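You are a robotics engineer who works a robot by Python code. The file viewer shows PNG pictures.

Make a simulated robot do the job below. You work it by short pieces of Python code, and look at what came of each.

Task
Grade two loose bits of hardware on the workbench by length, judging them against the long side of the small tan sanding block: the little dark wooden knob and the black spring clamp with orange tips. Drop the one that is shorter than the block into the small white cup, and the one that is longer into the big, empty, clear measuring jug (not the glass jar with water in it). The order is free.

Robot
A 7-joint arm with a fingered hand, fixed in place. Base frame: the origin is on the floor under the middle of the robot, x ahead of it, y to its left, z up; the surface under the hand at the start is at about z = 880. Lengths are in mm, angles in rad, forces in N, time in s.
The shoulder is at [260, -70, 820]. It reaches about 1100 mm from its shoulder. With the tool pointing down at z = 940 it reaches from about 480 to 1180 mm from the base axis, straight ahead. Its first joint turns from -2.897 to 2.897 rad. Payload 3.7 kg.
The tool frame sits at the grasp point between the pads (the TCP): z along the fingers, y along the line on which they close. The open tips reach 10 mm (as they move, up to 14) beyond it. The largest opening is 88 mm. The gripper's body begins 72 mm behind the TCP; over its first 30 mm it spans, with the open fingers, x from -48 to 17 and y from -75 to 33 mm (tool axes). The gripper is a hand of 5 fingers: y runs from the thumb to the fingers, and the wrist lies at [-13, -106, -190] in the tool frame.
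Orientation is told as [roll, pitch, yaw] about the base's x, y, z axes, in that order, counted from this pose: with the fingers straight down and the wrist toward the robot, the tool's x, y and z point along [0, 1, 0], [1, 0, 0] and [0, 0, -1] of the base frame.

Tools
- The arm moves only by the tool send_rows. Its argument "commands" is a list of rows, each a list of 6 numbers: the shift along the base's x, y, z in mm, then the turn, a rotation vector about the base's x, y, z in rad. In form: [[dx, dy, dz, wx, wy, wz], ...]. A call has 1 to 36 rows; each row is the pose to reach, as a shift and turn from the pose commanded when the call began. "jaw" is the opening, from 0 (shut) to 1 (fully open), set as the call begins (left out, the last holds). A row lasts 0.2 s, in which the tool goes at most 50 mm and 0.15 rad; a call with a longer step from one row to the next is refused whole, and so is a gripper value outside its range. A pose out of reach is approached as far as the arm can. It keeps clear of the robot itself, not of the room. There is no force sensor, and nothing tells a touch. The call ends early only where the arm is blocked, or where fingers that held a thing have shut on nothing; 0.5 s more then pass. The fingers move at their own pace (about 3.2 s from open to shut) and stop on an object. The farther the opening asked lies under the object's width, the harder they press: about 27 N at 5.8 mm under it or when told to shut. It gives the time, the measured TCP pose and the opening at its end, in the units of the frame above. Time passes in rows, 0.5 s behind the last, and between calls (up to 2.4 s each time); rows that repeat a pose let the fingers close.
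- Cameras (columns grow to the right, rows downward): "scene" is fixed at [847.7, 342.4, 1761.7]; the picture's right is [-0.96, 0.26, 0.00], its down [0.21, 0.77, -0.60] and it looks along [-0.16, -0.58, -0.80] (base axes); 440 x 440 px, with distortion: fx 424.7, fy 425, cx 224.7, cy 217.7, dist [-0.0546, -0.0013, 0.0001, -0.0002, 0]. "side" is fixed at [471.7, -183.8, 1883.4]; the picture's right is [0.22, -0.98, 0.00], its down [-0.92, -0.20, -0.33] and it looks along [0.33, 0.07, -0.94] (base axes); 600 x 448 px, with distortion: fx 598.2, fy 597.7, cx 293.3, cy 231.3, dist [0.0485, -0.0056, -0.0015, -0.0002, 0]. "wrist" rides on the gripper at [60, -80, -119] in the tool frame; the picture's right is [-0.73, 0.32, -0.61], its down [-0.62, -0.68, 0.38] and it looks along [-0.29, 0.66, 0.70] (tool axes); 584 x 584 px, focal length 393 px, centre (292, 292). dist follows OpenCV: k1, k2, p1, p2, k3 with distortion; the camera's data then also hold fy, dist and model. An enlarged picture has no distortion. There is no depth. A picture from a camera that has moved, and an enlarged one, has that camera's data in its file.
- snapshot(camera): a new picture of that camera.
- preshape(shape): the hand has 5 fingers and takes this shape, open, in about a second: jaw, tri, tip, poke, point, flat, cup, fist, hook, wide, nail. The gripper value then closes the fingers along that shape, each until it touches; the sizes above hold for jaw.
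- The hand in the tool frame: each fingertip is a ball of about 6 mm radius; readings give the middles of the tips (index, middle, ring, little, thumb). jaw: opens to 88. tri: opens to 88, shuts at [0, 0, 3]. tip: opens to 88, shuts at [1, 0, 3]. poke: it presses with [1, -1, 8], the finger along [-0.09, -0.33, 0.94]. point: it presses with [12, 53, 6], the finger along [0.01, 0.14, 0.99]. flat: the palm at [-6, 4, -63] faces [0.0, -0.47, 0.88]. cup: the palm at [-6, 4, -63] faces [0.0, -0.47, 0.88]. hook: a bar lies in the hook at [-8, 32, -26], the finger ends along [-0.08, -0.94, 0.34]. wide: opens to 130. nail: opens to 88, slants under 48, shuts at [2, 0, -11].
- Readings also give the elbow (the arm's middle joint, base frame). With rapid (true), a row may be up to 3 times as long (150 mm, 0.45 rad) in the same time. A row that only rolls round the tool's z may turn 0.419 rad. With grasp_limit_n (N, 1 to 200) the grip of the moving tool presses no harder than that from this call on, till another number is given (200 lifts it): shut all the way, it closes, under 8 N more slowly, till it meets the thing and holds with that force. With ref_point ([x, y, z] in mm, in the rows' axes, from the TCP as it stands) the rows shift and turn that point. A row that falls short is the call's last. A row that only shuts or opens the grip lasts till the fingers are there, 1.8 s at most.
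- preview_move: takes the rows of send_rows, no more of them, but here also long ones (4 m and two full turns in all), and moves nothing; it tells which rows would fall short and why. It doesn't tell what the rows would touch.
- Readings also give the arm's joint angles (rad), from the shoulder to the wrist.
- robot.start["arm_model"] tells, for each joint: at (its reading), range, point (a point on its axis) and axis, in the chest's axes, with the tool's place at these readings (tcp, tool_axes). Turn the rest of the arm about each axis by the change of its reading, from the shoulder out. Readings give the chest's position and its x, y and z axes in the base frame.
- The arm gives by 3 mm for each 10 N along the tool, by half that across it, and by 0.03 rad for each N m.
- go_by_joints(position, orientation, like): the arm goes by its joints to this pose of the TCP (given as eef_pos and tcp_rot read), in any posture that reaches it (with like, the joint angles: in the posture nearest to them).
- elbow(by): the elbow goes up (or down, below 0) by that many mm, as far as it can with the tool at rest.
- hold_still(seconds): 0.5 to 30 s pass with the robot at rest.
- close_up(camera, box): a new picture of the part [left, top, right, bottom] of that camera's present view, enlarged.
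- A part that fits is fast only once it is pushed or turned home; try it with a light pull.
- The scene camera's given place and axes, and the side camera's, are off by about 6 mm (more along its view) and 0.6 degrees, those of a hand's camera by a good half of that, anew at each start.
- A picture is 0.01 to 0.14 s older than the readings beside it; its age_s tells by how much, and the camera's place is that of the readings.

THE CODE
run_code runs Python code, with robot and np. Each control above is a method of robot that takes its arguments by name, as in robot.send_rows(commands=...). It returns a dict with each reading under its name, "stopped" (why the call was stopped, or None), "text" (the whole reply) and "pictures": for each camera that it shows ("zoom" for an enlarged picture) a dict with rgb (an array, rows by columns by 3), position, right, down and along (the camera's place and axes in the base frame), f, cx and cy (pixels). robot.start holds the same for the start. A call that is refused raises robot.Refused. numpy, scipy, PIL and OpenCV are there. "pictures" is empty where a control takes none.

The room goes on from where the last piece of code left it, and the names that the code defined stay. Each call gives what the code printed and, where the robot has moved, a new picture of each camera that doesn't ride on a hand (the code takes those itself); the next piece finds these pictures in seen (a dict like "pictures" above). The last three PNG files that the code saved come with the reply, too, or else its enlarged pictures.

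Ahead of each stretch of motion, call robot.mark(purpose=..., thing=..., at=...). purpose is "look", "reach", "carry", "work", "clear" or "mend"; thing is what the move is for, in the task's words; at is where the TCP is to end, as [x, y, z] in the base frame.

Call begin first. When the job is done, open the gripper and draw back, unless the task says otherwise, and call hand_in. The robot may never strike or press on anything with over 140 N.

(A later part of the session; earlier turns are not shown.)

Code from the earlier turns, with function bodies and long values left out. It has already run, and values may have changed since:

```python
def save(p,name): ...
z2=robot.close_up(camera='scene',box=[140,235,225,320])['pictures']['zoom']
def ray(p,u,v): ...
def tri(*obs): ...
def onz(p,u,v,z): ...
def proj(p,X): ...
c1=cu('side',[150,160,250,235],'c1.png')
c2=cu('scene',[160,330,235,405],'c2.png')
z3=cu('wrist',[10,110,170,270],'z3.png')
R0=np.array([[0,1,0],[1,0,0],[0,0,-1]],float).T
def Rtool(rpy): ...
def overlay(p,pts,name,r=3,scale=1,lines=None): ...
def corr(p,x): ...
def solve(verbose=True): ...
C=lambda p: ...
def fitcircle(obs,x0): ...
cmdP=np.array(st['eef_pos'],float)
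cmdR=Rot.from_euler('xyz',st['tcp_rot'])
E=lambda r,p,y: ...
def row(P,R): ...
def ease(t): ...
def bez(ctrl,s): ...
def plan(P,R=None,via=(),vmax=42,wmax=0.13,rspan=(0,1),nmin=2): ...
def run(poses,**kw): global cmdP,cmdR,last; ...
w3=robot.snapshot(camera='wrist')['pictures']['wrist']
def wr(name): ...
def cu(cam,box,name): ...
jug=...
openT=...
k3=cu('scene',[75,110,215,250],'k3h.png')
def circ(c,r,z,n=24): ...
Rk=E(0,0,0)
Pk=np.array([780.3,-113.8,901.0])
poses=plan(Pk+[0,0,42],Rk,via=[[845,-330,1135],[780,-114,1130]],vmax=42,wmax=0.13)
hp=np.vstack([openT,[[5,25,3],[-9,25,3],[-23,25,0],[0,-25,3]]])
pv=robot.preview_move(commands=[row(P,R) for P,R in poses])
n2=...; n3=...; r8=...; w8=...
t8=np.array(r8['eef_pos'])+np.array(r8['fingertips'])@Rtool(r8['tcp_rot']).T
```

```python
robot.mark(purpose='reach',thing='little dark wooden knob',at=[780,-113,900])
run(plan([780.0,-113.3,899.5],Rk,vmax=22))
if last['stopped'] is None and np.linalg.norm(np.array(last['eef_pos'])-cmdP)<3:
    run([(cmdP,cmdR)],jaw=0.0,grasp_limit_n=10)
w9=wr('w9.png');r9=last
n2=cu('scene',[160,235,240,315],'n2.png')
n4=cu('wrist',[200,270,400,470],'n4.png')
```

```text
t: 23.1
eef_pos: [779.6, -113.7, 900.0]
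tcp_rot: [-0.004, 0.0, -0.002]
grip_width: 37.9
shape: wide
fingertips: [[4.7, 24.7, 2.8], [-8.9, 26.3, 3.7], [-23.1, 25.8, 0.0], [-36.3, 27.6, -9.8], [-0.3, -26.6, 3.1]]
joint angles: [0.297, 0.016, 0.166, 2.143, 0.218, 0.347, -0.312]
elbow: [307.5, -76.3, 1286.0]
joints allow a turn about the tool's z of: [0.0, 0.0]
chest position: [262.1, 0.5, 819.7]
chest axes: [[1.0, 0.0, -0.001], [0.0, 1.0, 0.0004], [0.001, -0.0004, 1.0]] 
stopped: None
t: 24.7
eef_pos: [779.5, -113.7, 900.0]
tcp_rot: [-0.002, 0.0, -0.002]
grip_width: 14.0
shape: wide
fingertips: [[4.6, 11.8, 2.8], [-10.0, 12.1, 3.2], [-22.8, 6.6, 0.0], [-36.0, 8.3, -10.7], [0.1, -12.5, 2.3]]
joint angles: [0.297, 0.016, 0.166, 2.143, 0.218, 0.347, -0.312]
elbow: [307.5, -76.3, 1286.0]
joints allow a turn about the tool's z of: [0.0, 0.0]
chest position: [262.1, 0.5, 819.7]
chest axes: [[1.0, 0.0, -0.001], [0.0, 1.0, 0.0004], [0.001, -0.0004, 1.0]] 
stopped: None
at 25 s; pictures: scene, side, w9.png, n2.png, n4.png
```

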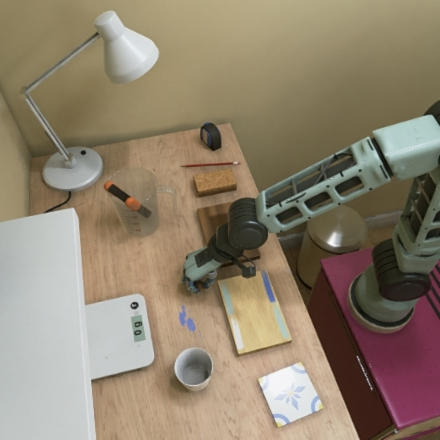

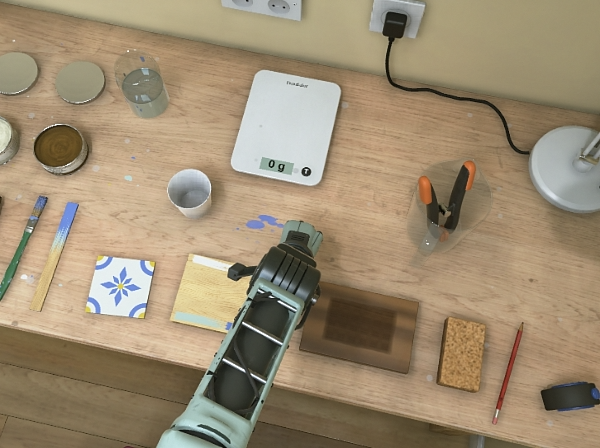

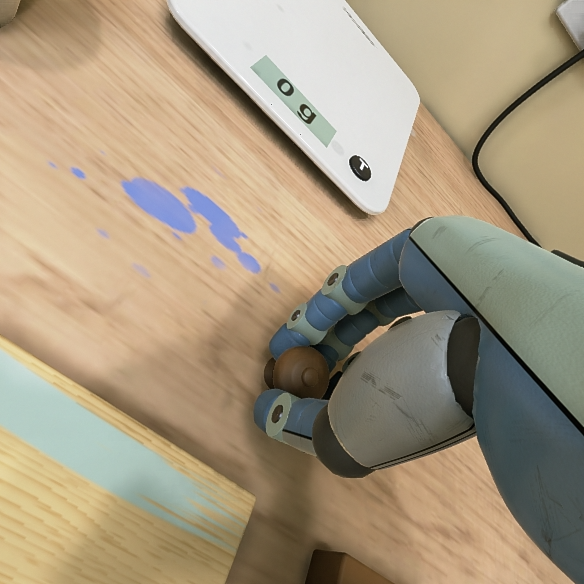

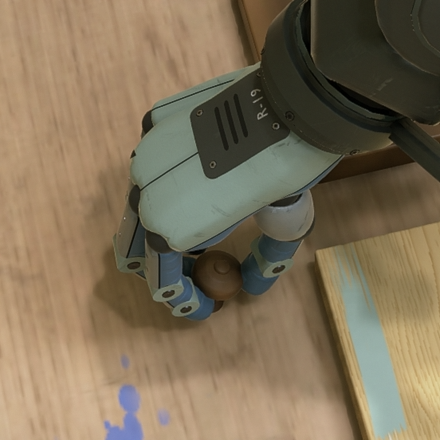

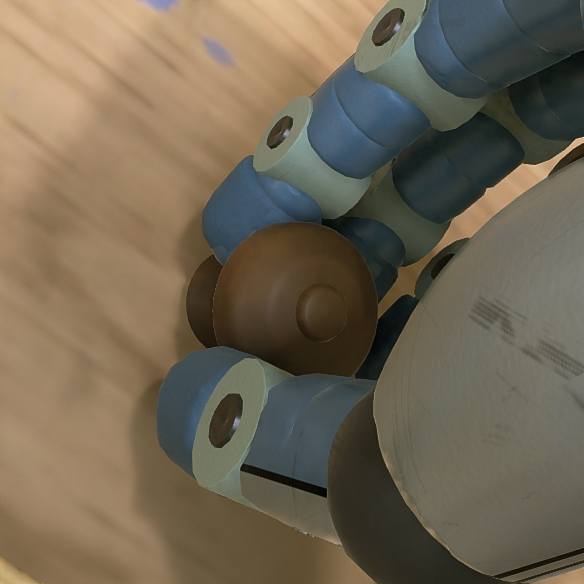

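```python
cup=fitcircle([(c1,[(107,175),(245,54),(366,165),(228,291),(140,98),(330,86),(330,249),(140,258)]),(c2,[(88,220),(200,103),(310,210),(195,325),(122,139),(280,135),(275,291),(120,293)])],[830,50,960,35])[0]
print(cup)
Pc=np.array([cup[0],cup[1]+6,cup[2]+6])
poses=plan(Pc,Rk,via=[[780,-113,1010],[820,20,1010],[Pc[0],Pc[1],1025]],vmax=32)
for P,R in poses: print(P.round(0),np.hypot(*(P[:2]-cup[:2])).round(0))
pv=robot.preview_move(commands=[row(P,R) for P,R in poses]);print(pv['text'])
if pv['text'].startswith('every row is in reach'):
    robot.mark(purpose='carry',thing='little dark wooden knob',at=[float(v) for v in Pc.round(0)])
    run(poses)
    w10=wr('w10.png');r10=last
    overlay(C(w10),list(circ(cup,cup[3],cup[2])),'w10.png',scale=2,r=2)
    n2=cu('scene',[140,300,250,410],'n2.png')
```

```text
[836.1  76.3 951.4  36.7]
[ 780. -113.  909.] 197.0
[ 781. -109.  931.] 193.0
[786. -93. 958.] 177.0
[793. -70. 979.] 153.0
[801. -43. 993.] 124.0
[ 809.  -13. 1002.] 93.0
[ 818.   17. 1005.] 62.0
[ 827.   48. 1003.] 30.0
[834.  74. 988.] 3.0
[836.  82. 967.] 5.0
[836.  82. 957.] 6.0
every row is in reach
fingertips at the last pose, as now bent (base frame): [[848.0, 88.0, 955.0], [848.0, 73.0, 955.0], [843.0, 60.0, 958.0], [844.0, 47.0, 968.0], [824.0, 83.0, 956.0]]
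t: 27.3
eef_pos: [833.9, 82.1, 959.1]
tcp_rot: [-0.004, 0.0, -0.002]
grip_width: 13.7
shape: wide
fingertips: [[4.4, 10.1, 3.3], [-10.0, 12.1, 3.2], [-22.8, 6.6, 0.0], [-36.0, 8.3, -10.7], [0.1, -12.5, 2.3]]
joint angles: [0.037, 0.117, 0.36, 1.878, -0.433, 0.571, 0.604]
elbow: [354.3, -60.9, 1278.0]
joints allow a turn about the tool's z of: [2.793, -3.142]
chest position: [262.2, 0.7, 819.7]
chest axes: [[1.0, 0.0001, -0.0011], [-0.0001, 1.0, 0.0001], [0.0011, -0.0001, 1.0]] 
stopped: None
at 27 s; pictures: scene, side, w10.png, n2.png
```

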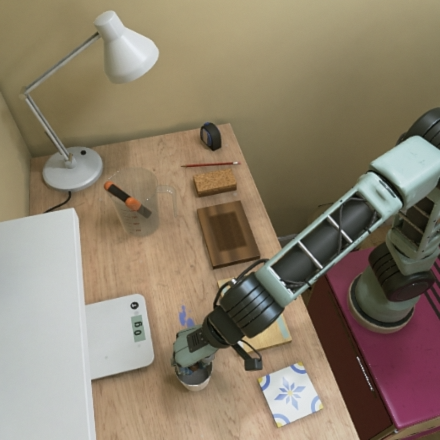

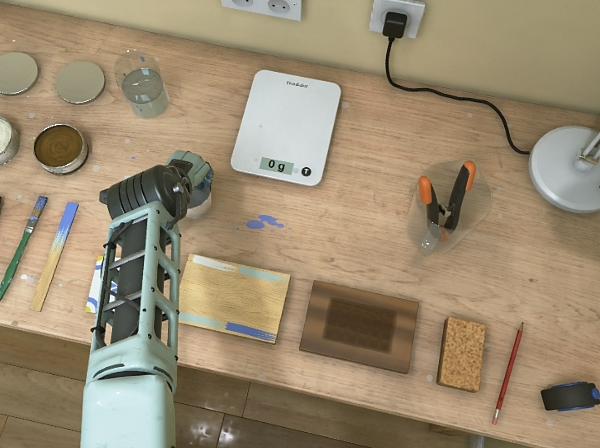

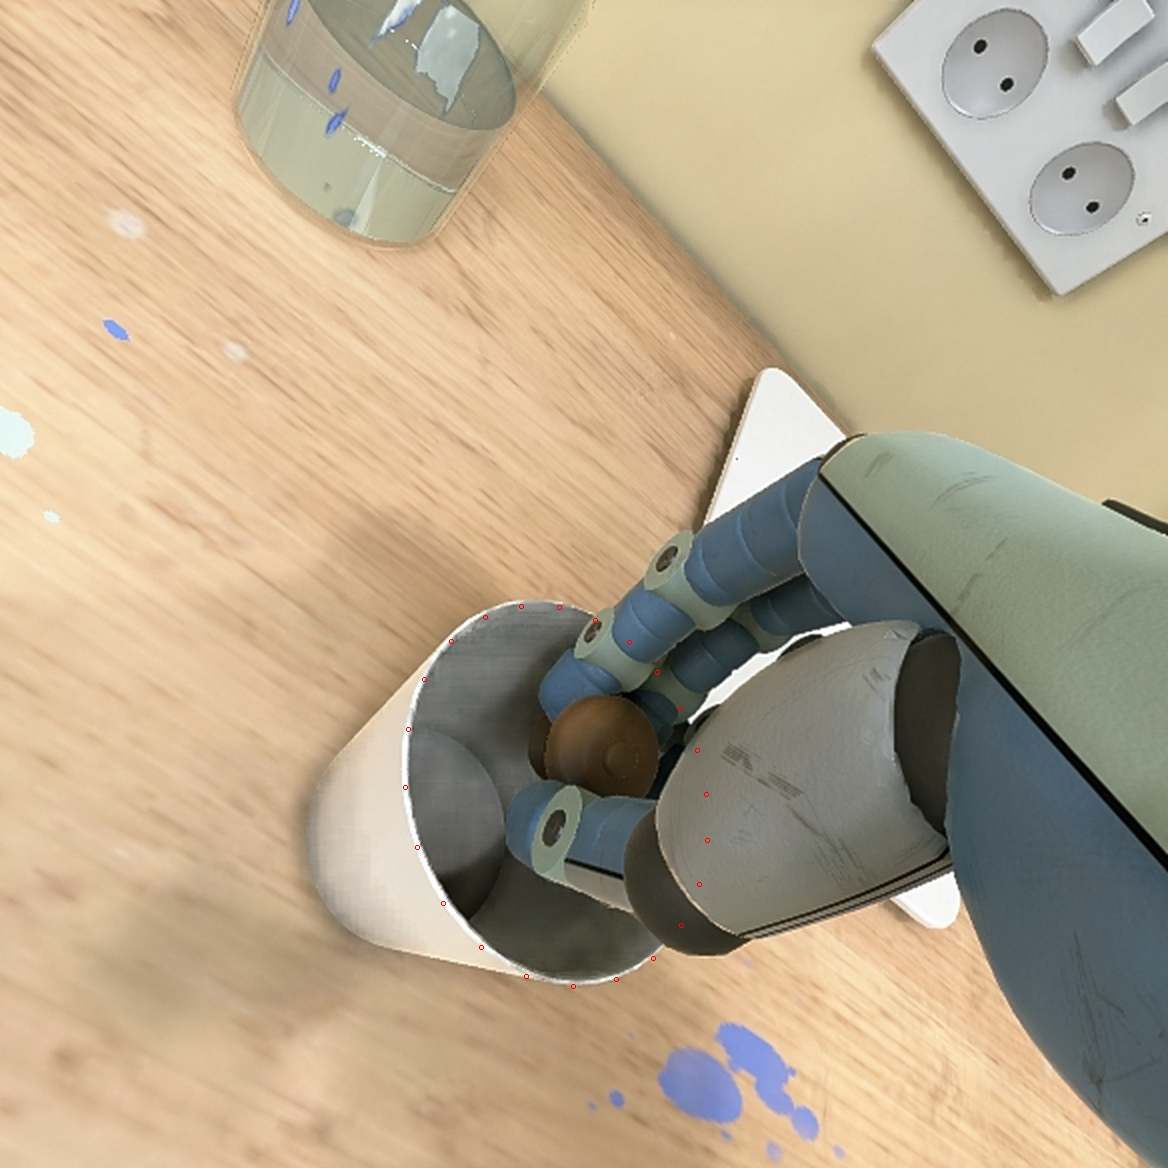

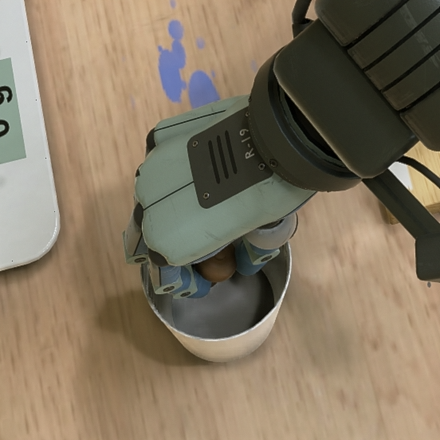

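```python
robot.mark(purpose='clear',thing='little dark wooden knob',at=[float(v) for v in Pc.round(0)])
run([(cmdP,cmdR)],jaw=33/130)
w11=wr('w11.png')
n2=cu('scene',[140,300,250,410],'n2.png')
```

```text
t: 28.6
eef_pos: [833.9, 82.2, 959.0]
tcp_rot: [-0.004, 0.0, -0.002]
grip_width: 31.6
shape: wide
fingertips: [[5.9, 22.1, 4.1], [-8.7, 22.1, 4.6], [-23.3, 21.8, 0.3], [-35.9, 25.6, -9.1], [0.2, -22.5, 2.2]]
joint angles: [0.037, 0.119, 0.36, 1.878, -0.433, 0.569, 0.606]
elbow: [354.3, -60.9, 1278.0]
joints allow a turn about the tool's z of: [2.793, -3.142]
chest position: [262.2, 0.7, 819.7]
chest axes: [[1.0, 0.0, -0.001], [0.0, 1.0, 0.0001], [0.001, -0.0001, 1.0]] 
stopped: None
at 29 s; pictures: scene, side, w11.png, n2.png
```

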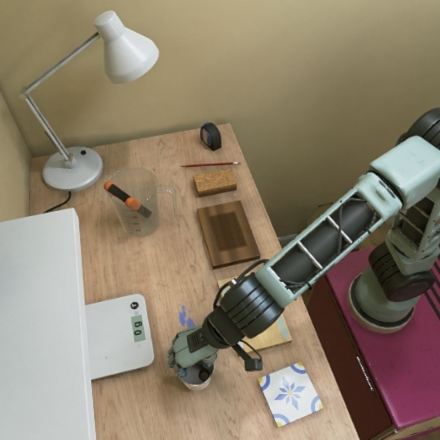

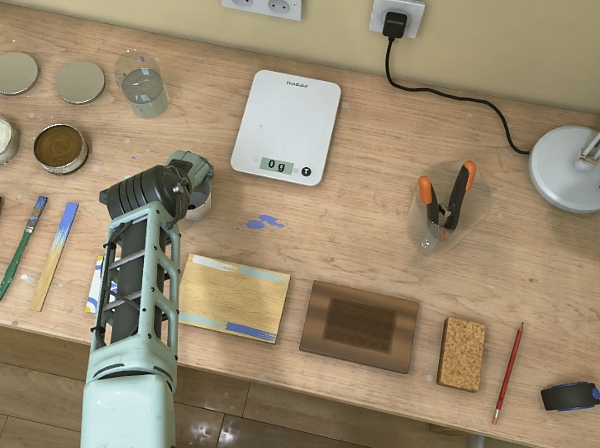

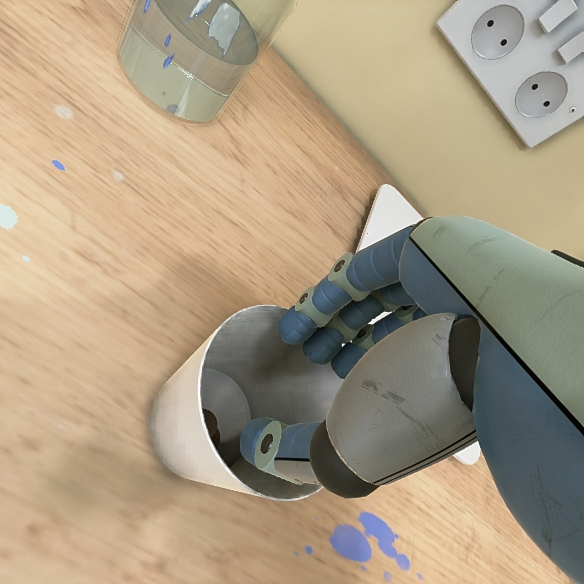

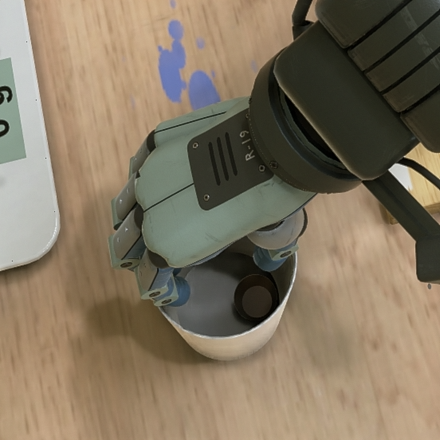

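```python
Pe=np.array([720,-40,1120.])
robot.mark(purpose='clear',thing='small white cup',at=[float(v) for v in Pe])
run([(cmdP+[0,0,10],cmdR),(cmdP+[0,0,30],cmdR)])
run(plan(Pe,Rk,via=[[830,78,1060]],vmax=42),jaw=1.0)
f1=cu('scene',[160,330,235,405],'f1.png')
f2=cu('scene',[95,155,190,250],'f2.png')
f3=cu('side',[370,145,540,275],'f3.png')
```

```text
t: 29.4
eef_pos: [834.8, 83.4, 987.3]
tcp_rot: [-0.004, 0.0, -0.002]
grip_width: 31.9
shape: wide
fingertips: [[5.9, 22.1, 4.1], [-8.7, 22.1, 4.6], [-22.1, 23.0, 0.6], [-35.9, 25.6, -9.1], [0.2, -22.5, 2.2]]
joint angles: [0.045, 0.101, 0.367, 1.824, -0.384, 0.632, 0.55]
elbow: [348.3, -60.6, 1280.6]
joints allow a turn about the tool's z of: [2.443, -2.967]
chest position: [262.2, 0.7, 819.7]
chest axes: [[1.0, 0.0, -0.001], [0.0, 1.0, 0.0001], [0.001, -0.0001, 1.0]] 
stopped: None
t: 31.5
eef_pos: [718.6, -38.6, 1123.0]
tcp_rot: [-0.002, 0.0, -0.002]
grip_width: 129.0
shape: wide
fingertips: [[5.1, 69.7, -11.7], [-10.0, 71.8, -10.7], [-22.7, 72.1, -13.5], [-38.5, 64.1, -30.6], [-0.4, -70.7, -12.9]]
joint angles: [0.236, -0.23, 0.225, 1.824, 0.061, 0.895, -0.021]
elbow: [197.9, -46.3, 1285.2]
joints allow a turn about the tool's z of: [1.92, -2.269]
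chest position: [262.0, 0.6, 819.7]
chest axes: [[1.0, 0.0, -0.0008], [0.0, 1.0, 0.0002], [0.0008, -0.0002, 1.0]] 
stopped: None
at 31 s; pictures: scene, side, f1.png, f2.png, f3.png
```

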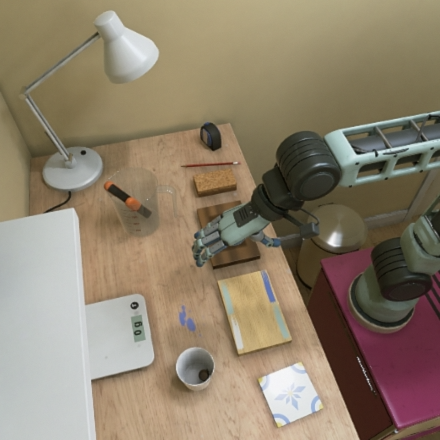

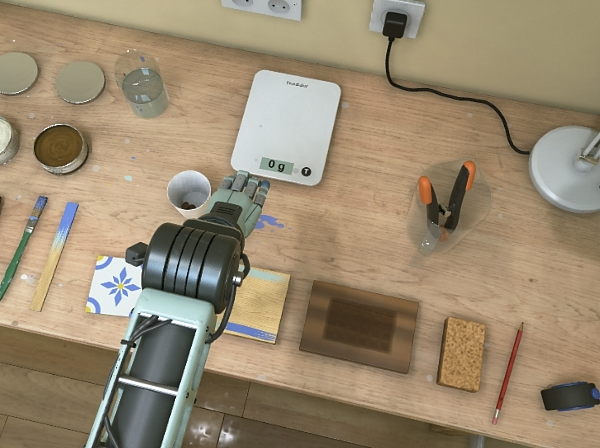

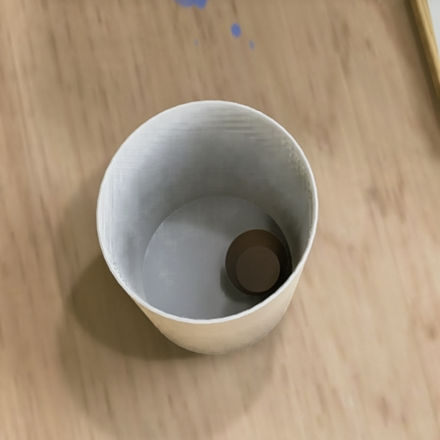

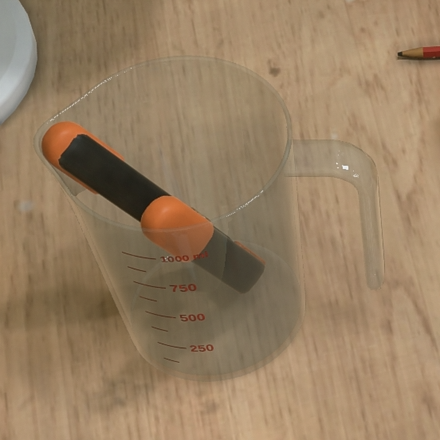

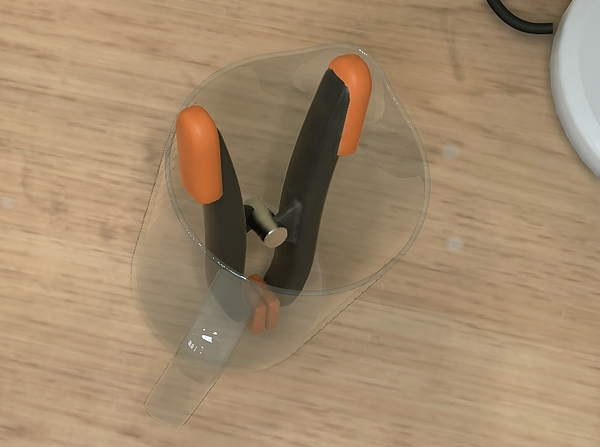

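Request:
hand_in()

```text
Handed in.
```

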